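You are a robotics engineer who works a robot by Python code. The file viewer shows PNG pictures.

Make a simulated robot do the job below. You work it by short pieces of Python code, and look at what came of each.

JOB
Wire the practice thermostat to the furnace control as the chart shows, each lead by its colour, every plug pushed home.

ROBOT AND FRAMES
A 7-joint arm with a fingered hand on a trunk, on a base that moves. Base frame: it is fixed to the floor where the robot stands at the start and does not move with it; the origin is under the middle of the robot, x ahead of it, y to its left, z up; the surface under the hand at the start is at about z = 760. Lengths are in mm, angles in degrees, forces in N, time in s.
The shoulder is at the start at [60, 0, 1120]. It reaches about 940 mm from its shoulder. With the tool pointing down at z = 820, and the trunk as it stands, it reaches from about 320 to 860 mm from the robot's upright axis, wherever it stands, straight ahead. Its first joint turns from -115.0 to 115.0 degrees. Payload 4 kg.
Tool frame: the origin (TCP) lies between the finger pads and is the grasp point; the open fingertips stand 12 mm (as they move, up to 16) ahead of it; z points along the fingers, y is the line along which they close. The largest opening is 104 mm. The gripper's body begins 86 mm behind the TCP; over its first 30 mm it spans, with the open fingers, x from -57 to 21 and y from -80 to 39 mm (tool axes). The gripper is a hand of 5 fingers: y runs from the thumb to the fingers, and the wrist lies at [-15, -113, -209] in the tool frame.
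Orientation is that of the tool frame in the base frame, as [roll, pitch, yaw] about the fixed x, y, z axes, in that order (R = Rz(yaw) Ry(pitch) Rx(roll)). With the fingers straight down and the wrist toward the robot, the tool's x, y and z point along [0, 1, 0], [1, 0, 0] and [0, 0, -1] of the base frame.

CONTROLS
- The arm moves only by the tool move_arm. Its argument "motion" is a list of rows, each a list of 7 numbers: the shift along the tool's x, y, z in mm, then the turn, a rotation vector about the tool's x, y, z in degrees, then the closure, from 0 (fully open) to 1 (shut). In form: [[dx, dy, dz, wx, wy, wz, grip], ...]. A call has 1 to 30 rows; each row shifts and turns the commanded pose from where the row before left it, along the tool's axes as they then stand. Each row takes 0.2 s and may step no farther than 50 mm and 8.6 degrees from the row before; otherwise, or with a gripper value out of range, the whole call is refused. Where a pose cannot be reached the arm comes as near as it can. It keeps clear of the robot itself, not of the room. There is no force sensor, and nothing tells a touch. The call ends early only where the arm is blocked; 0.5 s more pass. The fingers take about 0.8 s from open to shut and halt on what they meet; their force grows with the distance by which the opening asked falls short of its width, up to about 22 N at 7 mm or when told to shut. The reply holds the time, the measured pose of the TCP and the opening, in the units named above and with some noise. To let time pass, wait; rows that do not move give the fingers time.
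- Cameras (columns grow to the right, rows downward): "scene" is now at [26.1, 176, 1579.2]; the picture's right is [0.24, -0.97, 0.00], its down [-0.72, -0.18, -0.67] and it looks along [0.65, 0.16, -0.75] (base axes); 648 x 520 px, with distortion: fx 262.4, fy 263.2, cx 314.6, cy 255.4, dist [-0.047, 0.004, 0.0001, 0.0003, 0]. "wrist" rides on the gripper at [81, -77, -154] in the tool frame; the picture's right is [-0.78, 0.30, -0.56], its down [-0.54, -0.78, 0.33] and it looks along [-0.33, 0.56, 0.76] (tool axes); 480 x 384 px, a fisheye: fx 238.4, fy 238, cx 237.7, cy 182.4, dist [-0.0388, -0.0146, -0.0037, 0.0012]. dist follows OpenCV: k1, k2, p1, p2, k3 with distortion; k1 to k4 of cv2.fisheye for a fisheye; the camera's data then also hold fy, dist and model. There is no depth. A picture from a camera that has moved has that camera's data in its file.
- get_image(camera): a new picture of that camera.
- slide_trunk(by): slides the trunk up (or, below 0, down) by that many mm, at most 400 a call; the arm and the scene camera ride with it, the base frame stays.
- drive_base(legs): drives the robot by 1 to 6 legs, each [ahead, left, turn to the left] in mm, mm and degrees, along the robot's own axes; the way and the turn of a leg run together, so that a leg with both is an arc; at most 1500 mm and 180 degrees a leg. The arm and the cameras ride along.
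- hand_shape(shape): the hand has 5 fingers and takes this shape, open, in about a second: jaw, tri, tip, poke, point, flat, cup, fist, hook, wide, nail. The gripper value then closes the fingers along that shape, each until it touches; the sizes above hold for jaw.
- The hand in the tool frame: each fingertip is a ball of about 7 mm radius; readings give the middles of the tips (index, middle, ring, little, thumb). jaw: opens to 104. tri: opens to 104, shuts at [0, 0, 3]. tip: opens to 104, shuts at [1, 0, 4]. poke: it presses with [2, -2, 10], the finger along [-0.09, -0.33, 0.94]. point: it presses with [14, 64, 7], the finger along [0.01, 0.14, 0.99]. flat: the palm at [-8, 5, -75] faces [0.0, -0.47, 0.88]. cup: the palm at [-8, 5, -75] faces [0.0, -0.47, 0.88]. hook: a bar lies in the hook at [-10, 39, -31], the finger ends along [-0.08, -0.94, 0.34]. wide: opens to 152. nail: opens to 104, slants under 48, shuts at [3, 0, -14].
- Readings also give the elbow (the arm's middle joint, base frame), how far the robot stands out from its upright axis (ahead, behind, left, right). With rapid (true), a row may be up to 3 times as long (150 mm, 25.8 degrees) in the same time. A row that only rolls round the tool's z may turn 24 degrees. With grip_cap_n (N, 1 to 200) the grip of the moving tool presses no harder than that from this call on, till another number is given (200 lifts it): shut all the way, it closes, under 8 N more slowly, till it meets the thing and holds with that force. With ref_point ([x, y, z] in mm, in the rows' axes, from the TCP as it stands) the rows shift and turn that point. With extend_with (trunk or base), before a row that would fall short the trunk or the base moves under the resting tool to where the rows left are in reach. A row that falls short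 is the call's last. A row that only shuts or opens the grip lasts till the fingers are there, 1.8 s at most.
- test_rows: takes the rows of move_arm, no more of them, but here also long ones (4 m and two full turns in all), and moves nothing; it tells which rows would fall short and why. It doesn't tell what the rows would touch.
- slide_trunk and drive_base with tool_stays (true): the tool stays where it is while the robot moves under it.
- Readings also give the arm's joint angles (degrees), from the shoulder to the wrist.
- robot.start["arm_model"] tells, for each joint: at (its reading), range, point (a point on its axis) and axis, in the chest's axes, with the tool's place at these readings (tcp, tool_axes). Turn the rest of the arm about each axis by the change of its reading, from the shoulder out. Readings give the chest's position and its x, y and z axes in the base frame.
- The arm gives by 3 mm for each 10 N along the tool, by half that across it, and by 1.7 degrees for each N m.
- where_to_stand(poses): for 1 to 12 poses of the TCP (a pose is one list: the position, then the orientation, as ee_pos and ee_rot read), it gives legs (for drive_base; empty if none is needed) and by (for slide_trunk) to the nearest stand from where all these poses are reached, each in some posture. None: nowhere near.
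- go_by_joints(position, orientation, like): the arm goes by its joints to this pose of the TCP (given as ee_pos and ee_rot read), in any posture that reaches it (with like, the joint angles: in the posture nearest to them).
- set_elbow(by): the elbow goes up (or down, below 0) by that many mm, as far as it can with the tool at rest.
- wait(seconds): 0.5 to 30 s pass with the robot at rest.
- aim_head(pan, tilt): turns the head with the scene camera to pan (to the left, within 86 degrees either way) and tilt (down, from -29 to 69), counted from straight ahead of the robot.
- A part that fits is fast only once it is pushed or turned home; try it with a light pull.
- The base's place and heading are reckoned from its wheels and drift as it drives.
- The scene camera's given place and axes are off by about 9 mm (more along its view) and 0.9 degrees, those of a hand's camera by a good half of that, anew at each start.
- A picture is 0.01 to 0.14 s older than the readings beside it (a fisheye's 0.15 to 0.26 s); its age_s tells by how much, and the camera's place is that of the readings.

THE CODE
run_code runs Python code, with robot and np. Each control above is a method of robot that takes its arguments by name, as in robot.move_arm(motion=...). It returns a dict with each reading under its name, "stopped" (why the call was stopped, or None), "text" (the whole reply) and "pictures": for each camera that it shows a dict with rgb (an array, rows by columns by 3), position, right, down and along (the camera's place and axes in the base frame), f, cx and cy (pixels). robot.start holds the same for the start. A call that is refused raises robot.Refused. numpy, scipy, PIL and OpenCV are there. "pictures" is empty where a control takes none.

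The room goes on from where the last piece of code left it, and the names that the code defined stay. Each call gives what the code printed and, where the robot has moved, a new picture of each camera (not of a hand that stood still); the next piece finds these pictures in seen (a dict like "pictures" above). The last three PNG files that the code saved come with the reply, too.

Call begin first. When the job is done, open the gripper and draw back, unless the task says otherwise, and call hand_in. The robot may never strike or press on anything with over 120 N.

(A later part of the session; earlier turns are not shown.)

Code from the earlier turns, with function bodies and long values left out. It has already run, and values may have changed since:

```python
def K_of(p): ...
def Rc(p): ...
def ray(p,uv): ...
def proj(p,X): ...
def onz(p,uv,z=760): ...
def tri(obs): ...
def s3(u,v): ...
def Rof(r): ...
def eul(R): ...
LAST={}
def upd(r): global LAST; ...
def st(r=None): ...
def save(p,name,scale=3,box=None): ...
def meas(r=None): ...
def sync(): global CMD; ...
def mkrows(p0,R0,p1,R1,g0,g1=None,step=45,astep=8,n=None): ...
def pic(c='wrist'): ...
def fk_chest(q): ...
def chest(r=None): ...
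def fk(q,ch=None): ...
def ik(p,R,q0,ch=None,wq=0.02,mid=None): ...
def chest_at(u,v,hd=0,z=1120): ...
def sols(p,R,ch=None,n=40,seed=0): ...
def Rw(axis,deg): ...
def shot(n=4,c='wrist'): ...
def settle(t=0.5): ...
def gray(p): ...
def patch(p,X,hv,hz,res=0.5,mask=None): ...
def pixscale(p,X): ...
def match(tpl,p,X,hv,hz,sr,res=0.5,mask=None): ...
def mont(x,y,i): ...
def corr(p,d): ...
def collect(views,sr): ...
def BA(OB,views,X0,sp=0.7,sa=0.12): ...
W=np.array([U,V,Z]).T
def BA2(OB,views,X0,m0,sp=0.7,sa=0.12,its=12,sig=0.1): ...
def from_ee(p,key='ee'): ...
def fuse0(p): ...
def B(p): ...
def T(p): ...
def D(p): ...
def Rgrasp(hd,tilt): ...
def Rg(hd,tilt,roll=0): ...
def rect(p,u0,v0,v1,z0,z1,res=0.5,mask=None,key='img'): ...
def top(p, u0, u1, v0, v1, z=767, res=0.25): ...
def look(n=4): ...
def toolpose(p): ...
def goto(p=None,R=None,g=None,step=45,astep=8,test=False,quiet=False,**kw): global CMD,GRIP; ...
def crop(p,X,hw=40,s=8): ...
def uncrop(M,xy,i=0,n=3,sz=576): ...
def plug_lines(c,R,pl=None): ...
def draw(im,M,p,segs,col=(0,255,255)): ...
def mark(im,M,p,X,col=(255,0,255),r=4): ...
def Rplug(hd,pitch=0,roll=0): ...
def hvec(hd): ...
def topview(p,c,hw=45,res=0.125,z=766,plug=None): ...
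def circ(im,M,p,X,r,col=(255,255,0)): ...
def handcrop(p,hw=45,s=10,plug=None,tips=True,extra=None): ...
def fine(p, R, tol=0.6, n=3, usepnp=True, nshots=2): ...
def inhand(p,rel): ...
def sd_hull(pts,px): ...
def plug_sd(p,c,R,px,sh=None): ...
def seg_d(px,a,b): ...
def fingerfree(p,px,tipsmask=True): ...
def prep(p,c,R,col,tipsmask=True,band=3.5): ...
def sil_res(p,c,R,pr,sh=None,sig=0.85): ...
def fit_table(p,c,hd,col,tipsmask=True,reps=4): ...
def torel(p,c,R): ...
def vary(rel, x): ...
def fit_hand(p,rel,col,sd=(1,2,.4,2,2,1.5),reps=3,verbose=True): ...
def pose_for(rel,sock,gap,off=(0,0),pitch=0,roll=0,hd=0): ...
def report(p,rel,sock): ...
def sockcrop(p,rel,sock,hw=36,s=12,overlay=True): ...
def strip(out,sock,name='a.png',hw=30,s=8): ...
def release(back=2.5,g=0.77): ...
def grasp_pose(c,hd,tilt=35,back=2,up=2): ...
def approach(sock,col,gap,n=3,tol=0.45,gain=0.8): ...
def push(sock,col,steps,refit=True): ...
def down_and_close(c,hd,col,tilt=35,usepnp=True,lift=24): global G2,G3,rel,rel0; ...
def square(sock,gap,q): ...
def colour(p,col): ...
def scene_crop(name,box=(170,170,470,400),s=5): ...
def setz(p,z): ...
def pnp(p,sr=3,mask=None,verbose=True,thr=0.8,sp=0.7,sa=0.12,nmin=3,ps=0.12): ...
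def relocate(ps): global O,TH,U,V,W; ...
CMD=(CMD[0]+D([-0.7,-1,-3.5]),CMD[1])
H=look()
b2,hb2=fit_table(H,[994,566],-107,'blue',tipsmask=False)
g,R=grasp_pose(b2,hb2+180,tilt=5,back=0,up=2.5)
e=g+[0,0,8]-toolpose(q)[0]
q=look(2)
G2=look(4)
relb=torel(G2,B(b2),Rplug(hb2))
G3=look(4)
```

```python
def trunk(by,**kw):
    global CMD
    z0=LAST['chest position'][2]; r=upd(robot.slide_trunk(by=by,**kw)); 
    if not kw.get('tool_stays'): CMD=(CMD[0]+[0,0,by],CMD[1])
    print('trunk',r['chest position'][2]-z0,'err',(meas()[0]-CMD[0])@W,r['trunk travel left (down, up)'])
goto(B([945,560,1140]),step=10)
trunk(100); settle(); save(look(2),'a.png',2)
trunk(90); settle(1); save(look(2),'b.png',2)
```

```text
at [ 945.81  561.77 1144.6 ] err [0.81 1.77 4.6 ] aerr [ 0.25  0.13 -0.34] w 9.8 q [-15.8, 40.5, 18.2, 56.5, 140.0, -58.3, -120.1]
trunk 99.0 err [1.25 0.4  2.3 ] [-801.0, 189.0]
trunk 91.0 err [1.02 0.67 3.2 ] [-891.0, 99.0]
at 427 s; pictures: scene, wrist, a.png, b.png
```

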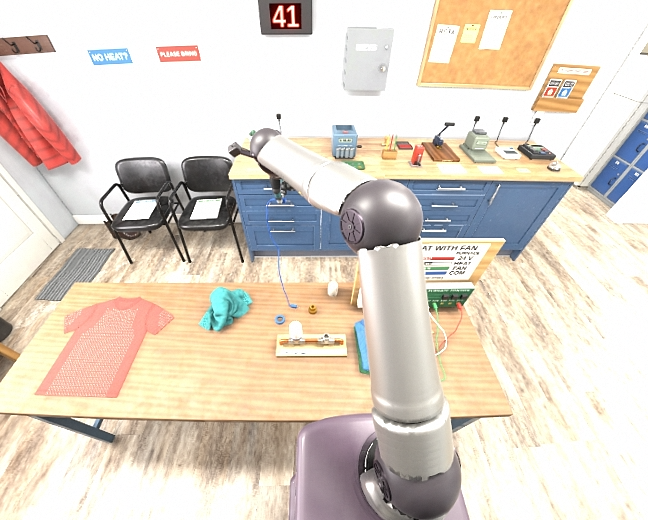

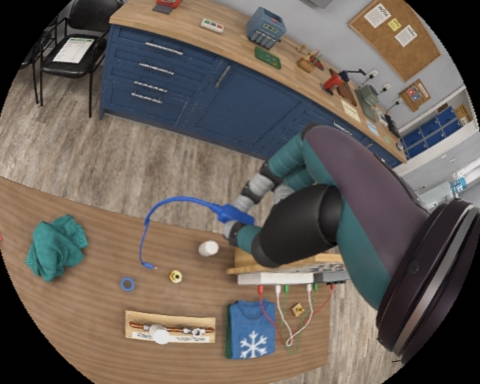

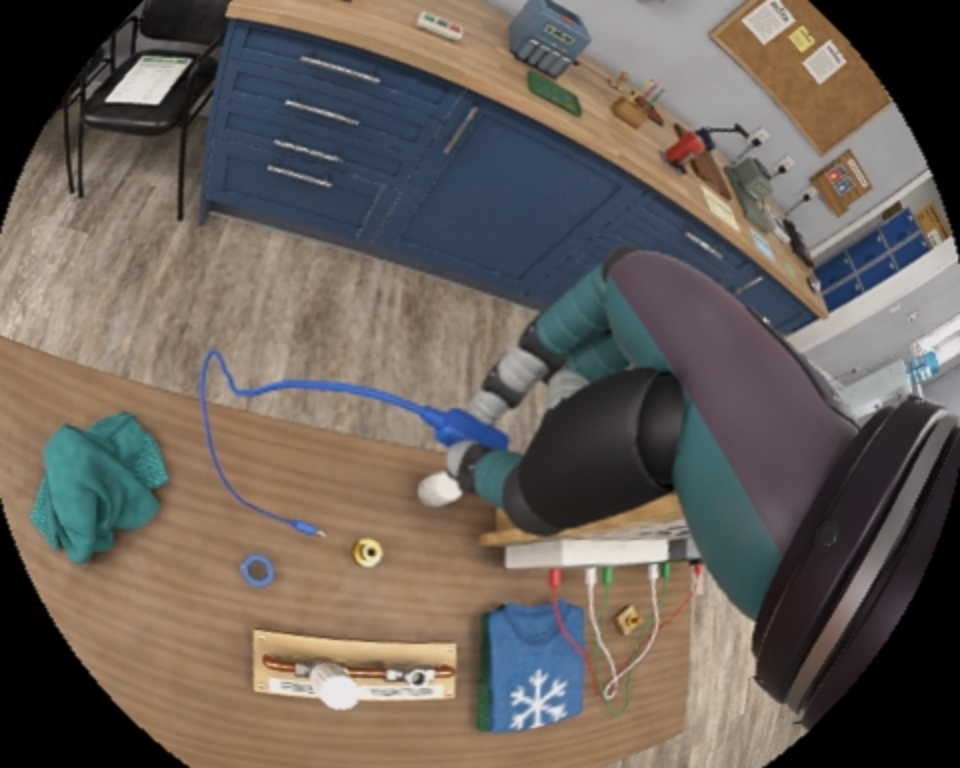

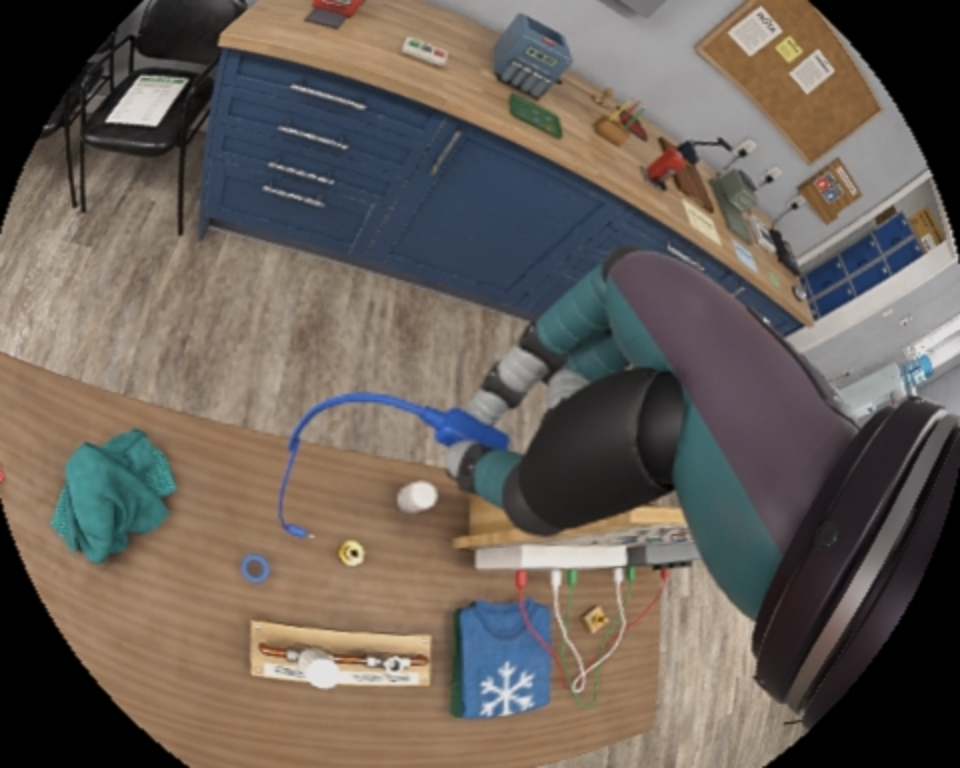

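```python
goto(CMD[0]+[0,0,70],step=4); settle(2); save(look(1),'a.png',2)
trunk(85); goto(CMD[0]+D([-20,20,30]),step=5); settle(3); save(look(1),'b.png',2)
scene_crop('c.png',(170,150,420,400),4)
```

```text
at [ 946.35  558.92 1403.9 ] err [ 1.35 -1.08  3.9 ] aerr [ 0.16  0.16 -0.24] w 9.8 q [-16.0, 40.4, 21.0, 45.4, 141.0, -68.4, -126.1]
trunk 84.39999999999986 err [1.49 0.13 1.6 ] [-976.0, 14.0]
at [ 925.71  580.42 1517.1 ] err [0.71 0.42 2.1 ] aerr [ 0.16  0.16 -0.24] w 9.8 q [-19.2, 39.0, 20.3, 42.7, 141.3, -72.9, -125.8]
at 440 s; pictures: scene, wrist, a.png, b.png, c.png
```

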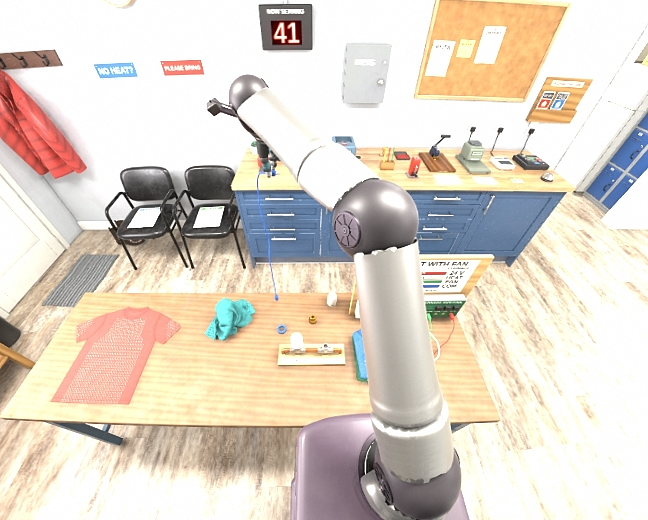

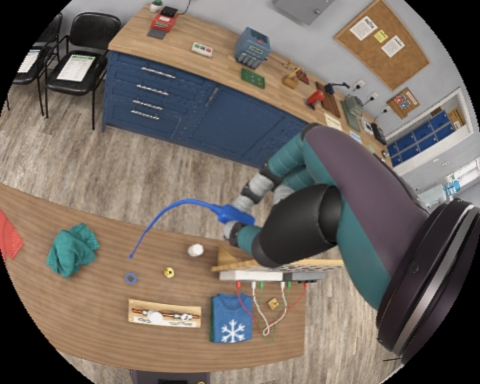

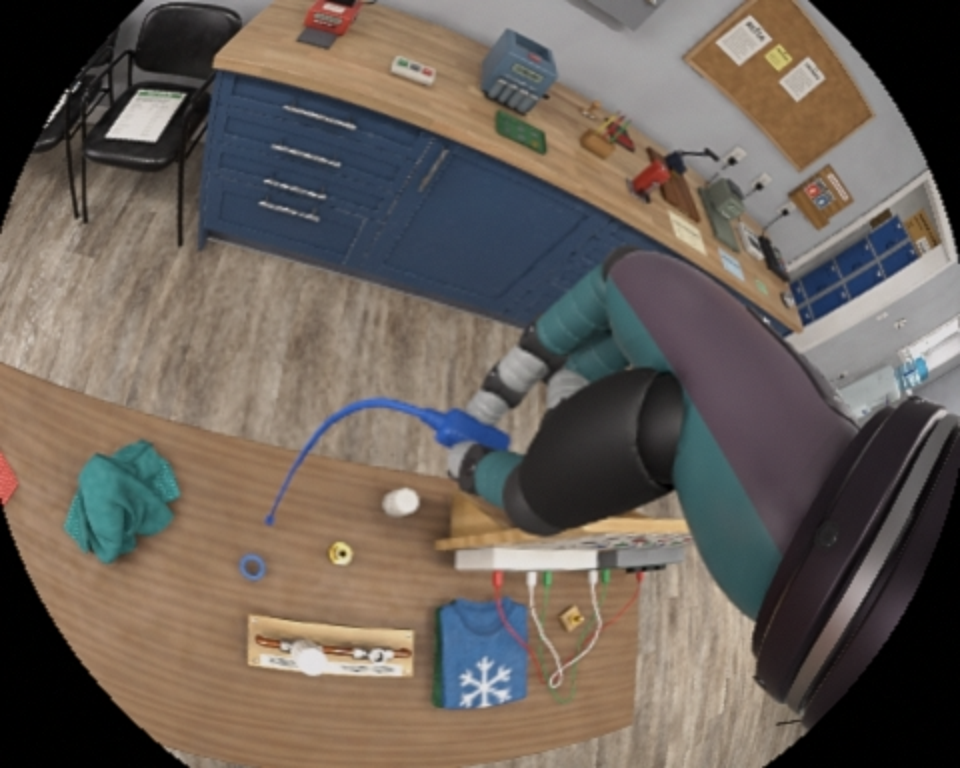

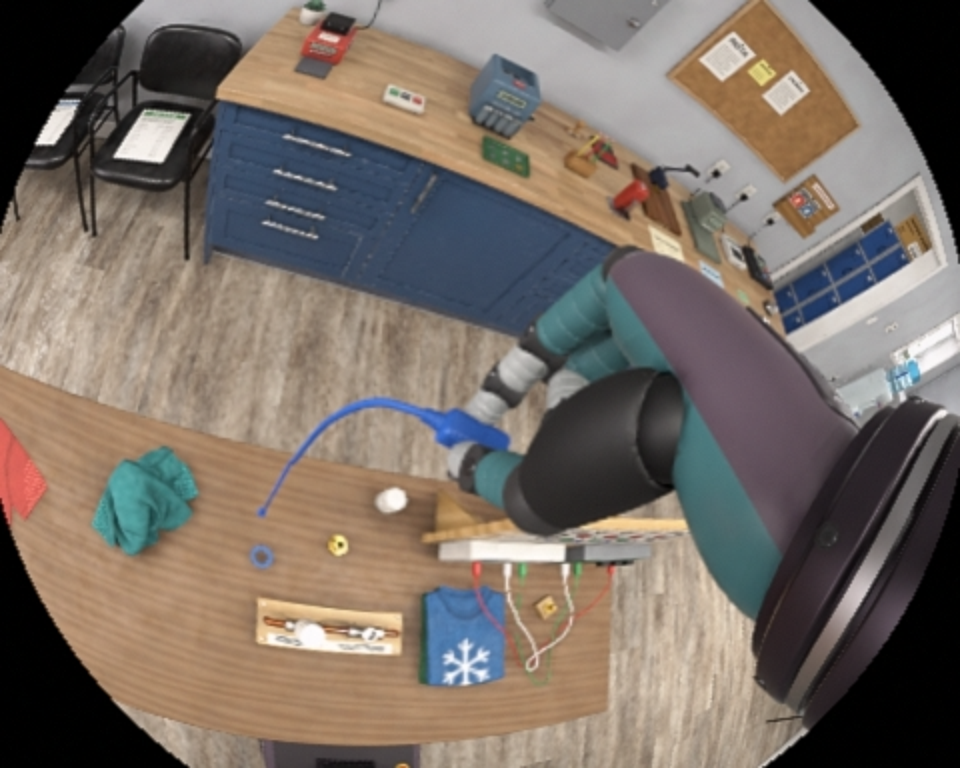

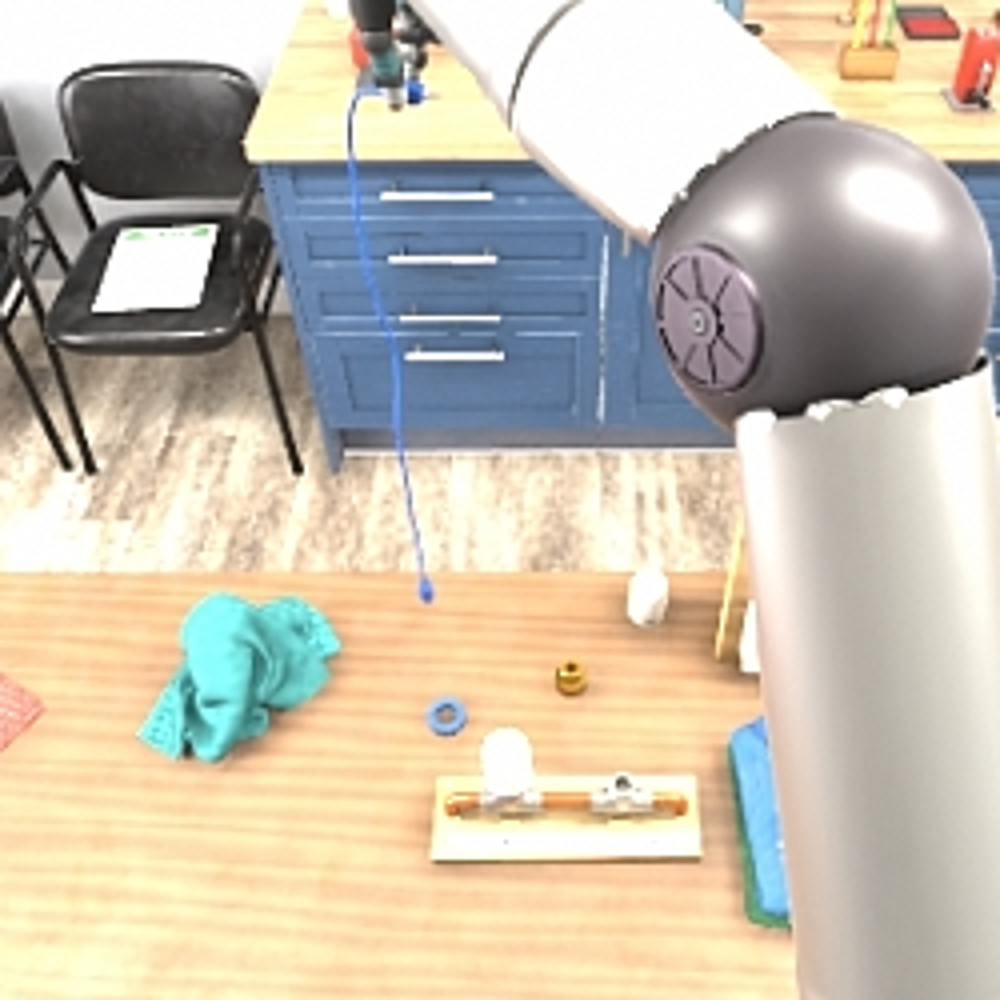

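```python
goto(B([850,650,1515]),step=12); goto(B([595,670,1515]),Rg(85,5),step=14); settle(3)
q=look(1); s=pic('scene'); save(q,'a.png',2); save(s,'b.png',2)
```

```text
at [ 850.34  648.82 1520.4 ] err [ 0.34 -1.18  5.4 ] aerr [ 0.16  0.16 -0.24] w 9.8 q [-27.2, 33.5, 21.3, 51.3, 137.8, -75.4, -114.6]
at [ 595.6   668.75 1518.8 ] err [ 0.6  -1.25  3.8 ] aerr [ 0.13  0.29 -0.01] w 9.8 q [-33.7, 3.2, 29.9, 90.3, 144.3, -70.9, -102.8]
at 450 s; pictures: scene, wrist, a.png, b.png
```

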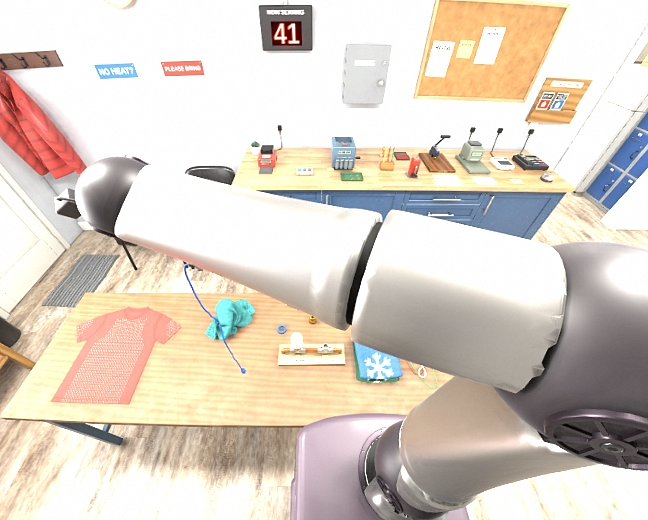

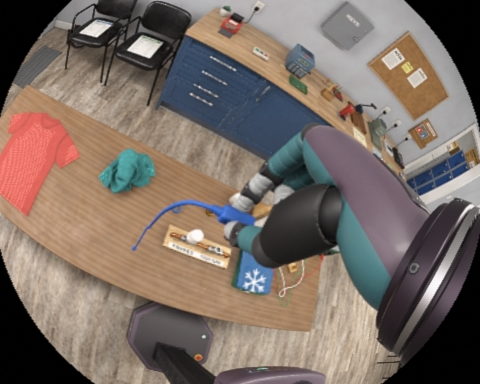

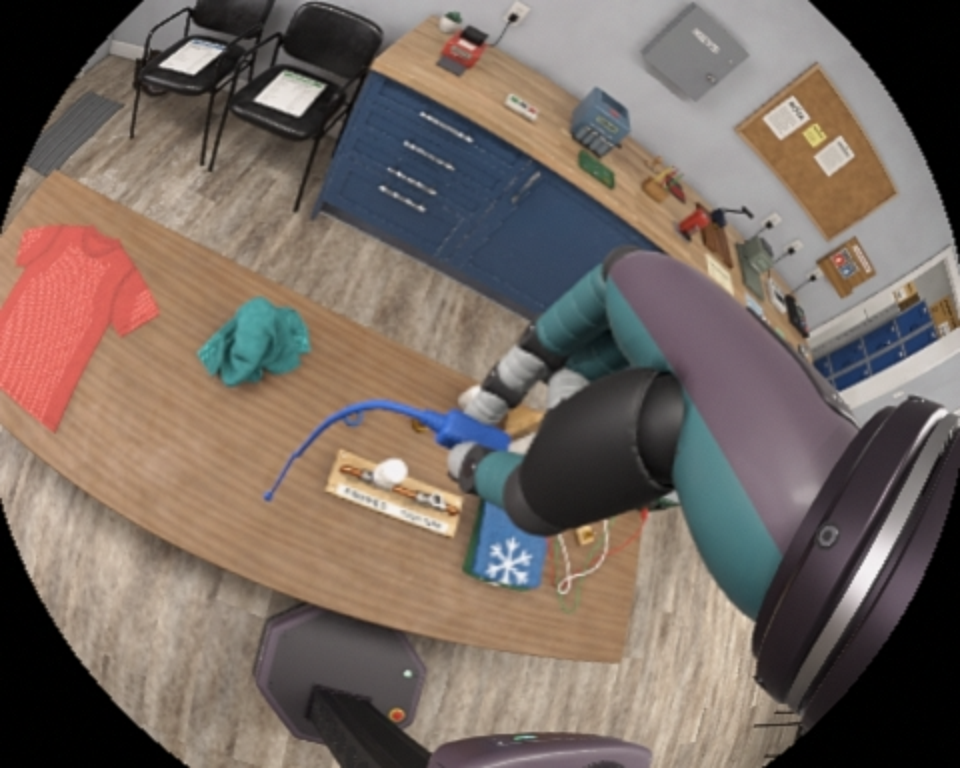

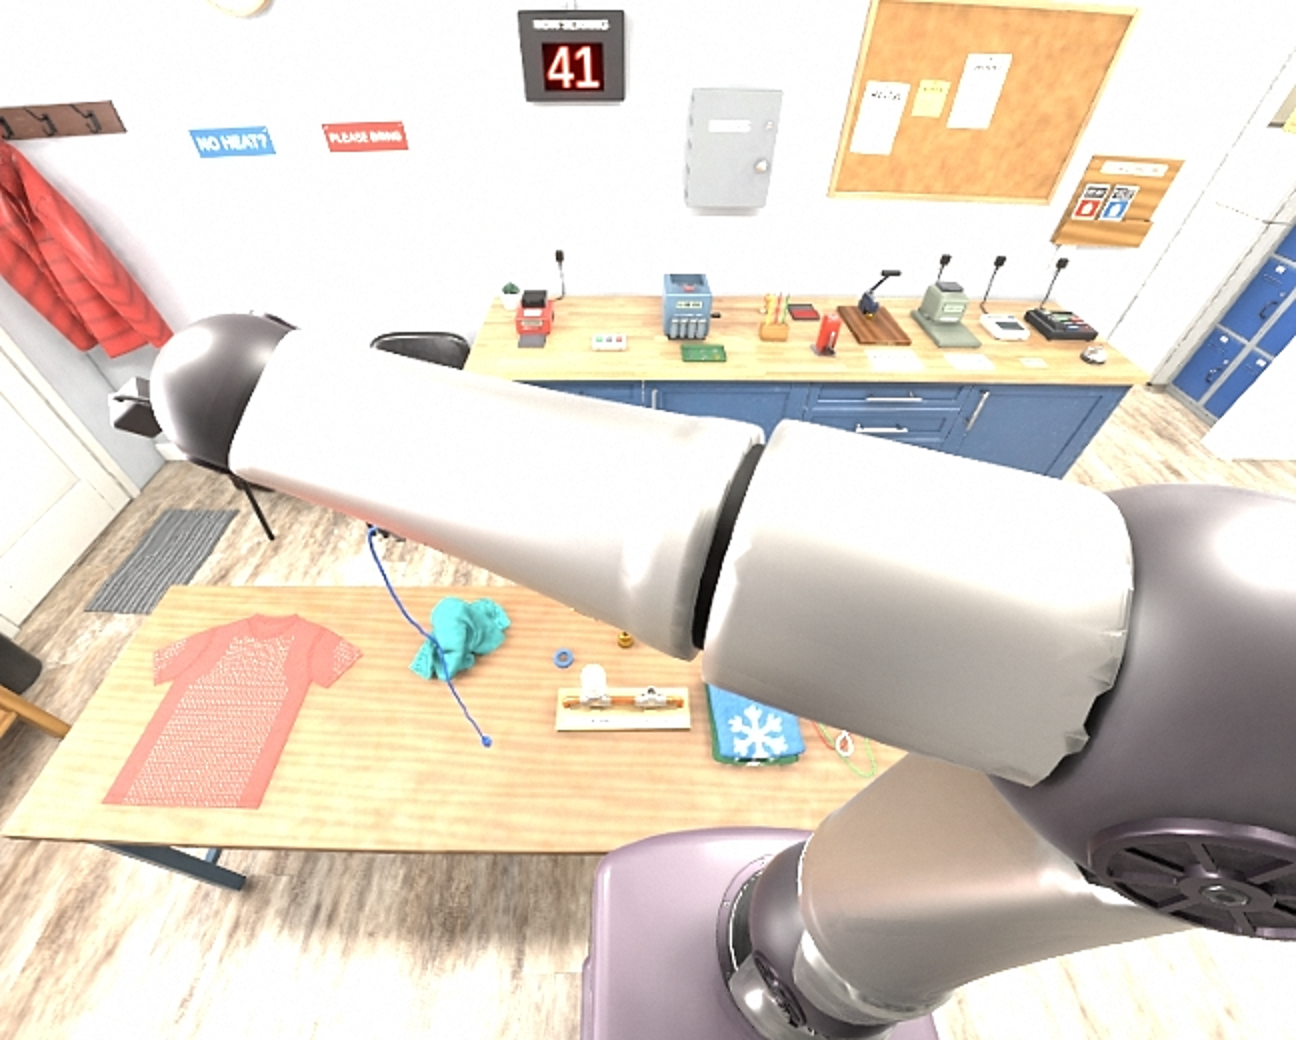

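```python
goto(B([600,660,1425]),step=12)
r=upd(robot.drive_base(legs=[[-70,-180,0]],tool_stays=True)); print('base',T([*LAST['robot x, y, heading'][:2],0]),(meas()[0]-CMD[0])@W,LAST['joint angles']); settle(2)
goto(B([600,655,1385]),step=6)
goto(B([600,600,1330]),step=8); settle(); save(look(1),'a.png',2)
goto(B([600,480,1220]),step=12)
trunk(-130,tool_stays=True); save(look(1),'b.png',2)
```

```text
at [ 599.31  659.81 1429.7 ] err [-0.69 -0.19  4.7 ] aerr [ 0.03  0.3  -0.11] w 9.7 q [-33.2, 5.1, 29.4, 103.5, 139.1, -58.7, -93.4]
base [177.19 140.21   0.  ] [1.41 0.98 4.1 ] [-48.4, 37.9, 27.9, 61.4, 126.9, -74.1, -93.3]
at [ 602.04  656.23 1388.4 ] err [2.04 1.23 3.4 ] aerr [ 0.13  0.29 -0.31] w 9.0 q [-47.5, 38.4, 27.6, 67.2, 125.3, -69.4, -89.0]
at [ 599.93  599.69 1334.5 ] err [-0.07 -0.31  4.5 ] aerr [ 0.13  0.29 -0.21] w 8.9 q [-42.2, 33.9, 26.8, 84.2, 122.6, -58.7, -81.6]
at [ 598.73  482.21 1224.3 ] err [-1.27  2.21  4.3 ] aerr [ 0.13  0.29 -0.21] w 8.9 q [-37.9, 30.8, 17.6, 110.2, 106.4, -37.8, -61.7]
trunk -130.70000000000005 err [-0.91  1.28  4.  ] [-846.0, 144.0]
at 473 s; pictures: scene, wrist, a.png, b.png
```

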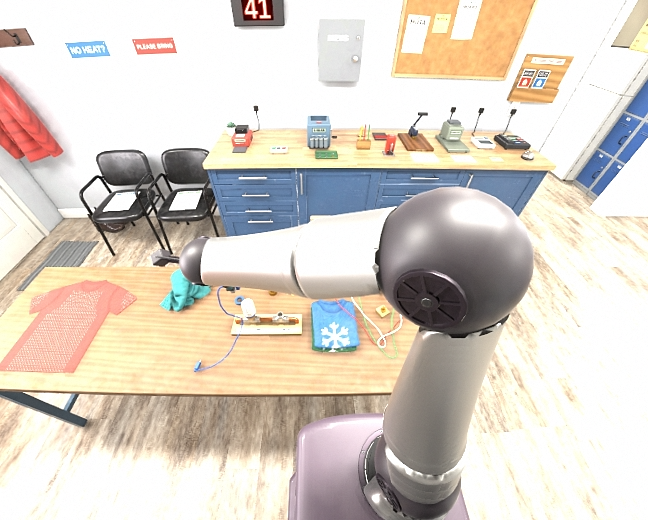

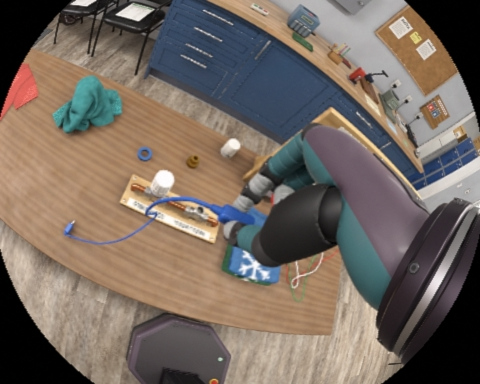

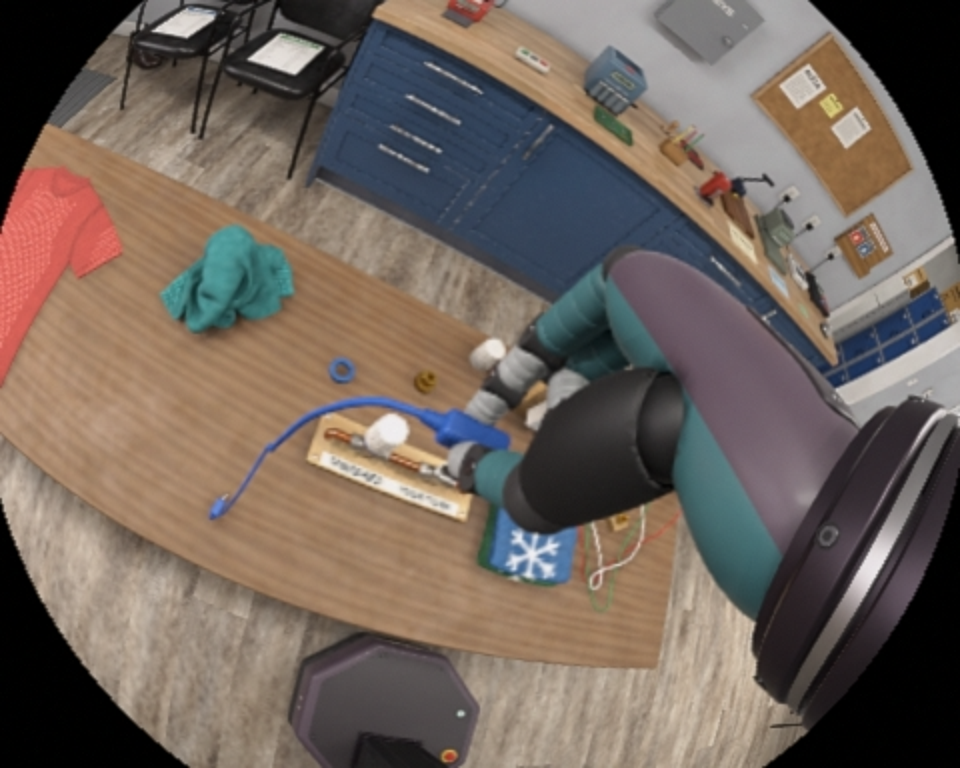

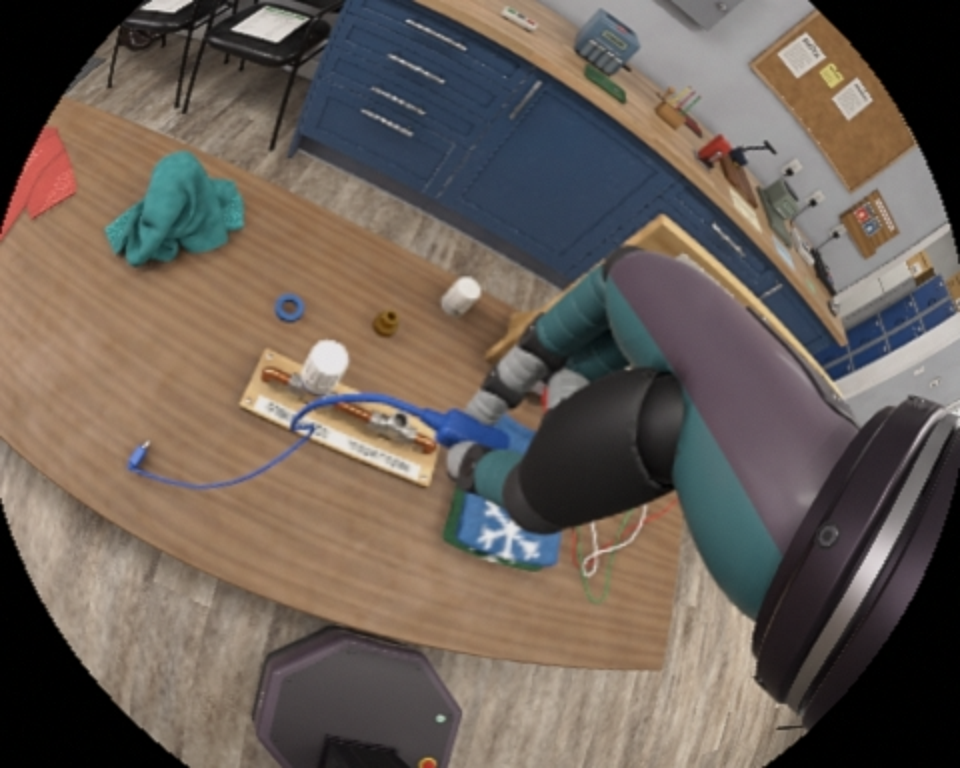

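```python
goto(B([595,330,1040]),step=15)
trunk(-140,tool_stays=True)
goto(B([580,190,880]),Rg(88,5),step=15)
goto(B([570,110,830]),step=8); settle(); q=look(2); save(q,'a.png',2); scene_crop('b.png',(130,260,450,410),5)
```

```text
at [ 592.56  331.64 1044.4 ] err [-2.44  1.64  4.4 ] aerr [ 0.13  0.29 -0.21] w 9.0 q [-25.2, 27.6, 10.7, 131.0, 64.7, -25.9, -29.3]
trunk -139.69999999999982 err [-2.82  1.75  4.6 ] [-706.0, 284.0]
at [575.95 191.91 882.7 ] err [-4.05  1.91  2.7 ] aerr [ 0.31  0.39 -0.2 ] w 9.2 q [13.0, 29.4, 19.3, 142.0, 14.3, -28.1, -10.4]
at [566.15 111.77 832.2 ] err [-3.85  1.77  2.2 ] aerr [ 0.51  0.38 -0.3 ] w 9.2 q [31.4, 42.6, 16.0, 140.2, -9.7, -35.5, -9.4]
at 488 s; pictures: scene, wrist, a.png, b.png
```

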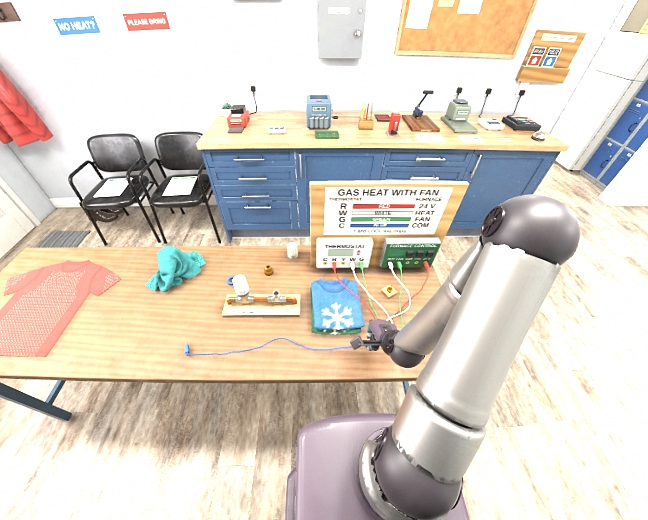

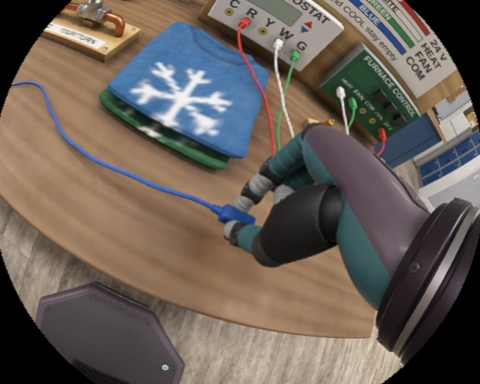

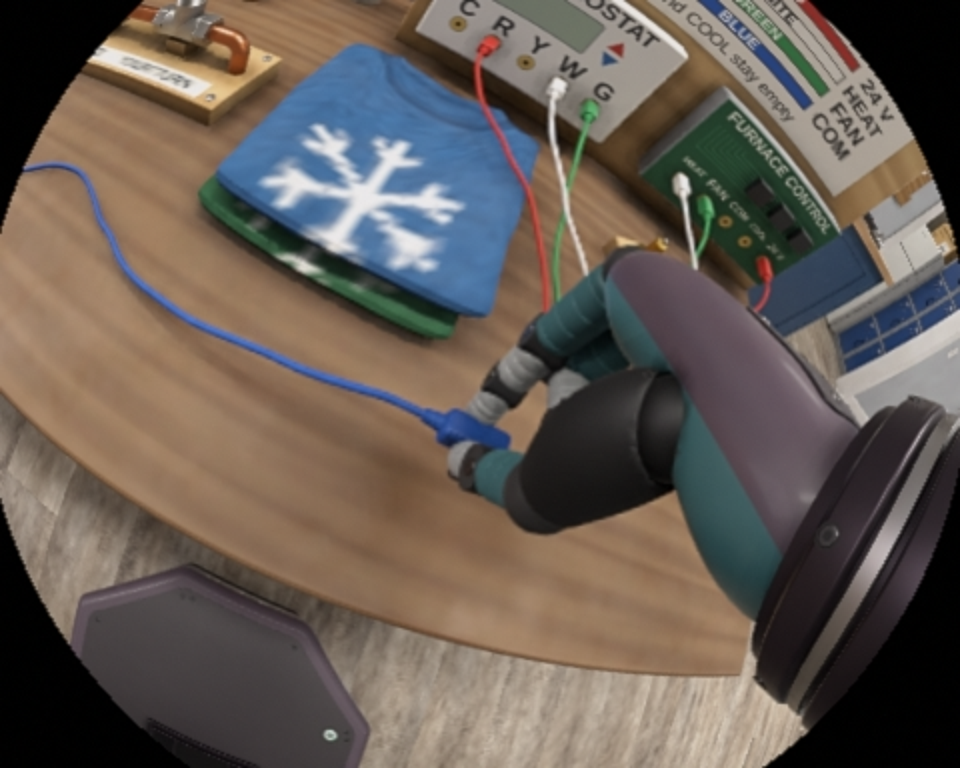

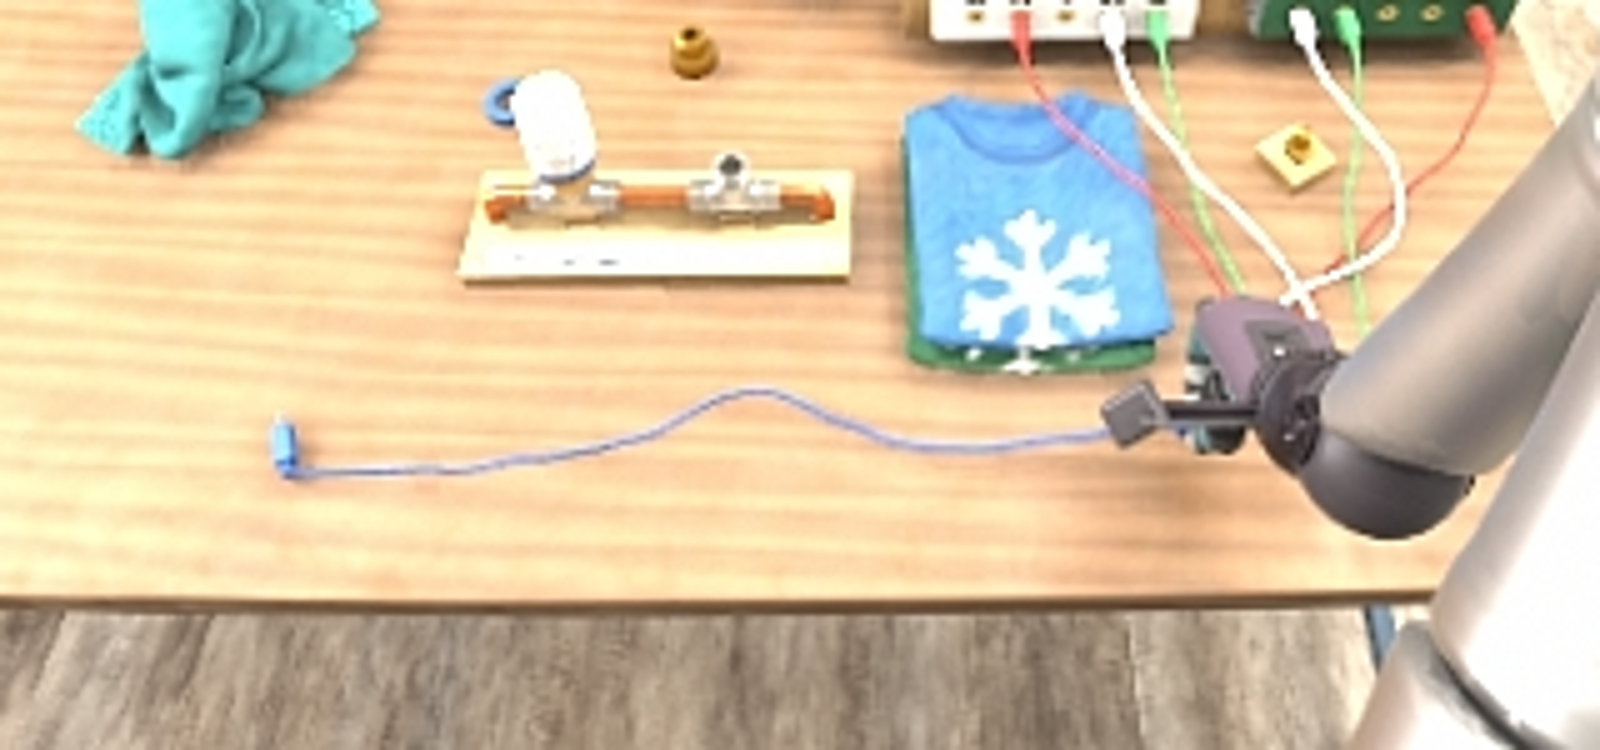

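```python
goto(B([555,45,815]),step=6); settle(); scene_crop('b.png',(130,260,450,410),5)
goto(B([555,75,795]),step=6); settle(); q=look(1); z=T(toolpose(q)[0]); print(z)
goto(CMD[0]+[0,0,772-z[2]],step=4); settle(); print(T(toolpose(look(1))[0]))
goto(g=0.72); settle(); goto(CMD[0]+[0,0,70],step=12); settle(); q=look(); save(q,'a.png',2)
```

```text
at [548.72  48.42 815.9 ] err [-6.28  3.42  0.9 ] aerr [ 0.41  0.28 -0.21] w 9.2 q [46.0, 46.0, 13.9, 137.6, -27.4, -33.6, -7.9]
at [550.2  77.3 796.4] err [-4.8  2.3  1.4] aerr [ 0.31  0.29 -0.31] w 9.2 q [38.6, 51.0, 12.7, 138.1, -19.1, -40.0, -11.3]
[549.89  76.9  796.68]
at [550.3   77.27 772.2 ] err [-4.7   2.27  1.88] aerr [ 0.31  0.29 -0.21] w 9.2 q [37.7, 56.7, 11.3, 135.8, -18.9, -43.4, -12.7]
[550.23  76.55 772.15]
at [550.13  77.42 772.1 ] err [-4.87  2.42  1.78] aerr [ 0.41  0.28 -0.21] w 33.1 q [37.6, 56.8, 11.3, 135.8, -18.9, -43.4, -12.7]
at [551.13  78.39 843.4 ] err [-3.87  3.39  3.08] aerr [ 0.31  0.39 -0.3 ] w 33.0 q [41.4, 39.6, 16.7, 141.4, -19.9, -32.1, -7.6]
at 500 s; pictures: scene, wrist, b.png, a.png
```

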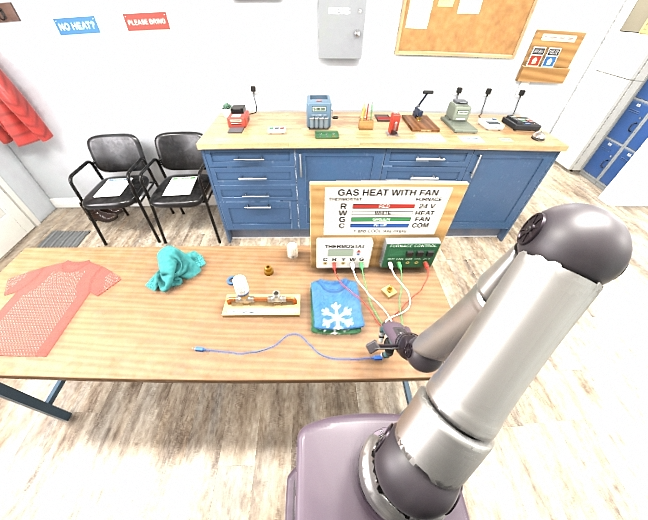

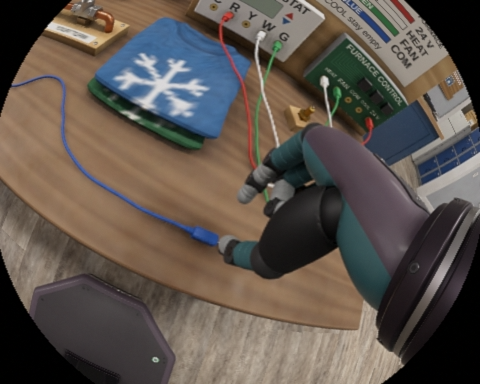

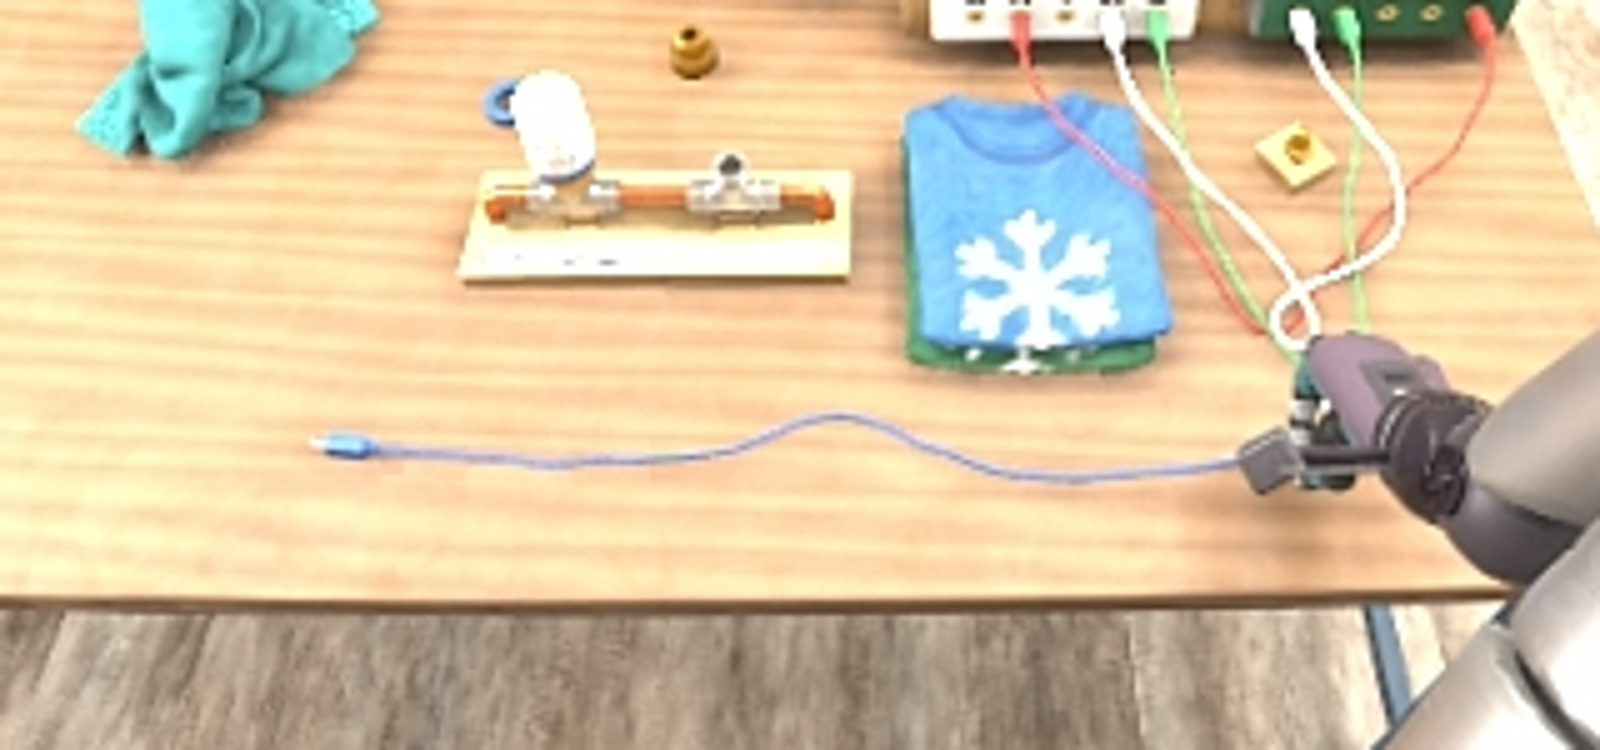

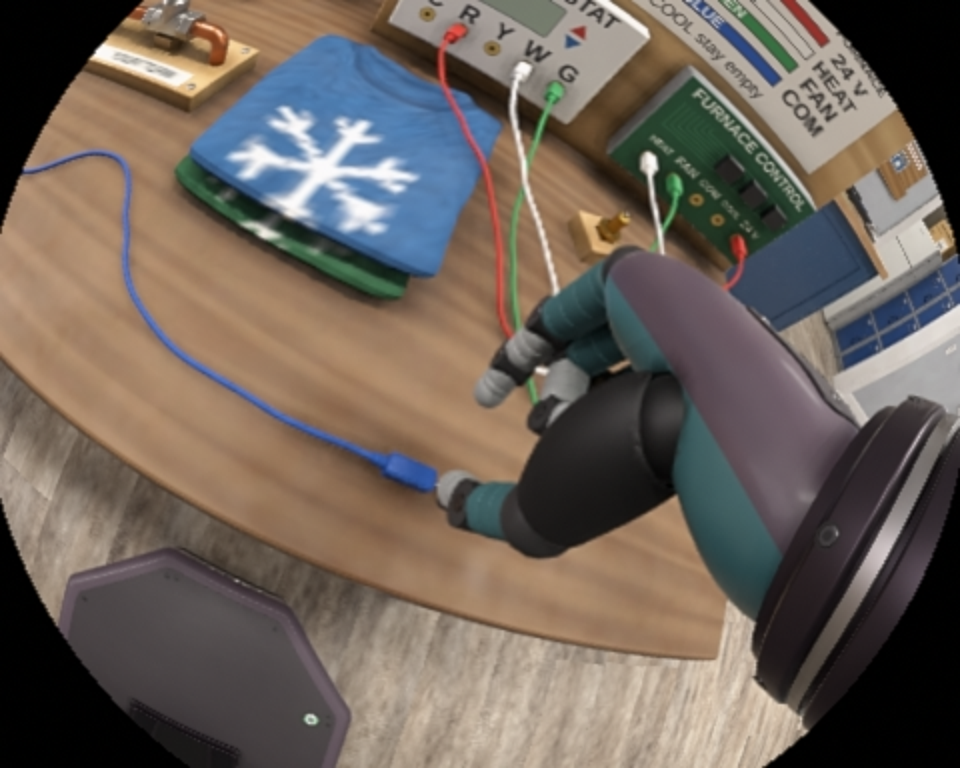

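```python
CMD=(CMD[0]+D([-2.5,1.5,2]),CMD[1])
goto(B([660,150,980]),Rg(50,30))
goto(B([770,180,960]),Rg(0,55)); settle(); Ra=look(); goto(B([770,60,950]),Rg(0,60)); settle(); Rb=look(); goto(B([780,230,940]),Rg(15,50)); settle(); Rc_=look()
relocate([Ra,Rb,Rc_]); _=pnp(Rc_)
goto(B([620,400,1020]),Rg(70,35))
goto(B([560,620,880]),Rg(90,35)); settle(); H=look(); save(top(H,520,660,620,780,766,.2),'a.png',1)
```

```text
at [659.23 150.47 979.6 ] err [-0.77  0.47 -0.4 ] aerr [ 0.34  0.4  -0.33] w 33.0 q [25.2, 17.1, 25.6, 136.2, 27.4, -20.0, 16.7]
at [769.64 180.25 959.7 ] err [-0.36  0.25 -0.3 ] aerr [ 0.17  0.2  -0.29] w 33.0 q [-1.0, 45.9, 27.2, 112.8, 72.3, -71.0, 34.8]
at [770.43  58.78 947.7 ] err [ 0.43 -1.22 -2.3 ] aerr [-0.05  0.3  -0.22] w 33.0 q [10.6, 45.8, 18.1, 119.1, 51.2, -64.4, 47.6]
at [780.56 230.05 936.8 ] err [ 0.56  0.05 -3.2 ] aerr [ 0.24  0.37 -0.25] w 33.0 q [-1.7, 46.5, 26.4, 113.0, 63.5, -61.4, 29.0]
pnp n 42 med px 0.03 tcp shift [ 0.84 -0.98  0.12] rot [-0.04 -0.06 -0.  ]
tilt [-0.03  0.02 -0.04]
pnp n 54 med px 0.016 tcp shift [ 0.16 -0.89  0.04] rot [-0.06  0.03  0.02]
tilt [-0.05 -0.05  0.01]
pnp n 30 med px 0.026 tcp shift [-0.64  0.19 -0.13] rot [-0.04 -0.09  0.11]
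tilt [-0.12  0.04  0.02]
[[-2.03  2.95 -0.15]
 [-1.34  3.08 -0.04]
 [-0.31  2.27  0.08]] 15.72893277648354
pnp n 39 med px 0.031 tcp shift [-0.71  0.76  0.  ] rot [-0.06 -0.04  0.1 ]
at [ 621.72  399.56 1020.7 ] err [ 1.72 -0.44  0.7 ] aerr [ 0.21  0.27 -0.3 ] w 33.0 q [-3.8, 16.3, 36.0, 130.2, 61.0, -25.5, -1.8]
at [557.73 619.44 879.1 ] err [-2.27 -0.56 -0.9 ] aerr [ 0.1   0.33 -0.4 ] w 33.0 q [-29.5, 55.7, 36.9, 108.0, 45.1, -44.4, -1.1]
at 514 s; pictures: scene, wrist, a.png
```

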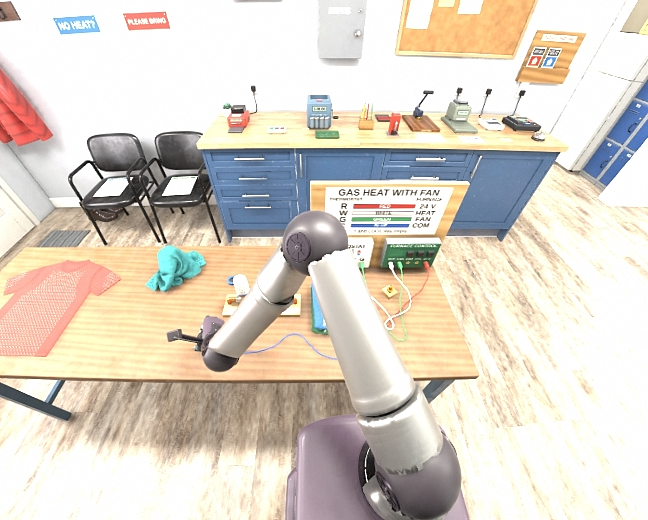

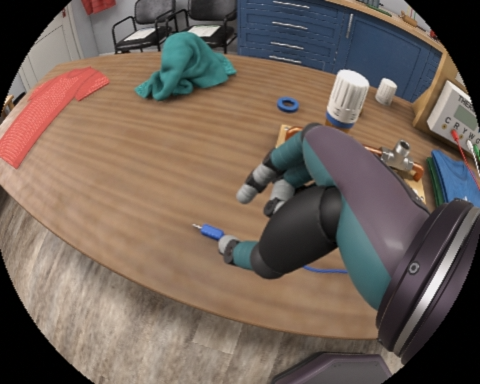

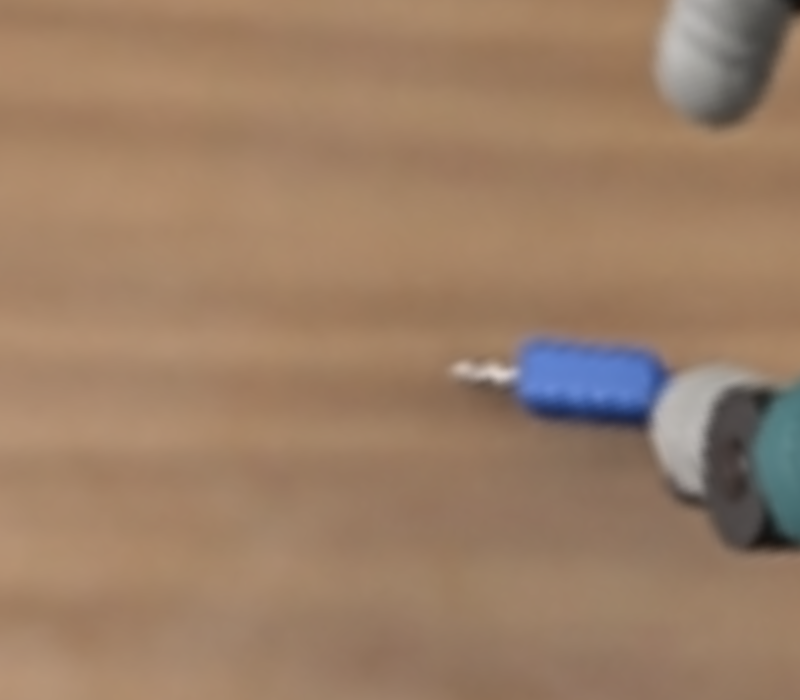

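```python
g,R=grasp_pose(np.array([583.5,661,766]),86); goto(g+D([0,-25,50]),R,g=0.72); settle(); H=look()
c,hd=fit_table(H,[583.5,661],86,'blue',tipsmask=False)
g,R=grasp_pose(c,hd); goto(g+[0,0,25],R)
down_and_close(c,hd,'blue',usepnp=False); print(T(toolpose(G2)[0]))
```

```text
at [584.23 631.61 822.5 ] err [ 0.71 -0.37  1.63] aerr [ 0.05  0.65 -0.27] w 33.0 q [-31.4, 65.6, 35.0, 99.9, 42.9, -47.2, 0.2]
table fit [583.74 661.72  84.6   -0.2 ] rms 0.059
at [584.   658.48 797.8 ] err [0.34 0.78 1.93] aerr [ 0.03  0.33 -0.2 ] w 33.0 q [-35.1, 70.5, 34.3, 93.5, 44.5, -48.2, -0.4]
table fit [584.24 661.01  82.97   0.01] rms 0.078
corr [ 0.14 -0.29 -1.86]
down [-1.8   1.1   1.66]
[1.6, 10.6, 3.1] [1.1, -9.8, 2.5] 11.2
table fit [585.44 660.58  85.97   0.16] rms 0.109
[-0.57  2.68  5.85] [ 0.82 -0.05  0.58]
hand fit [ 0.16  0.6  -0.05 -0.03  0.03 -1.5  -0.16] rms 0.078
[-0.5   2.07  5.97] [ 0.82 -0.02  0.58] [1.1, 11.8, 3.9] [0.7, -11.2, 3.5] 10.8
[582.47 658.   771.13]
at 525 s; pictures: scene, wrist, a.png
```

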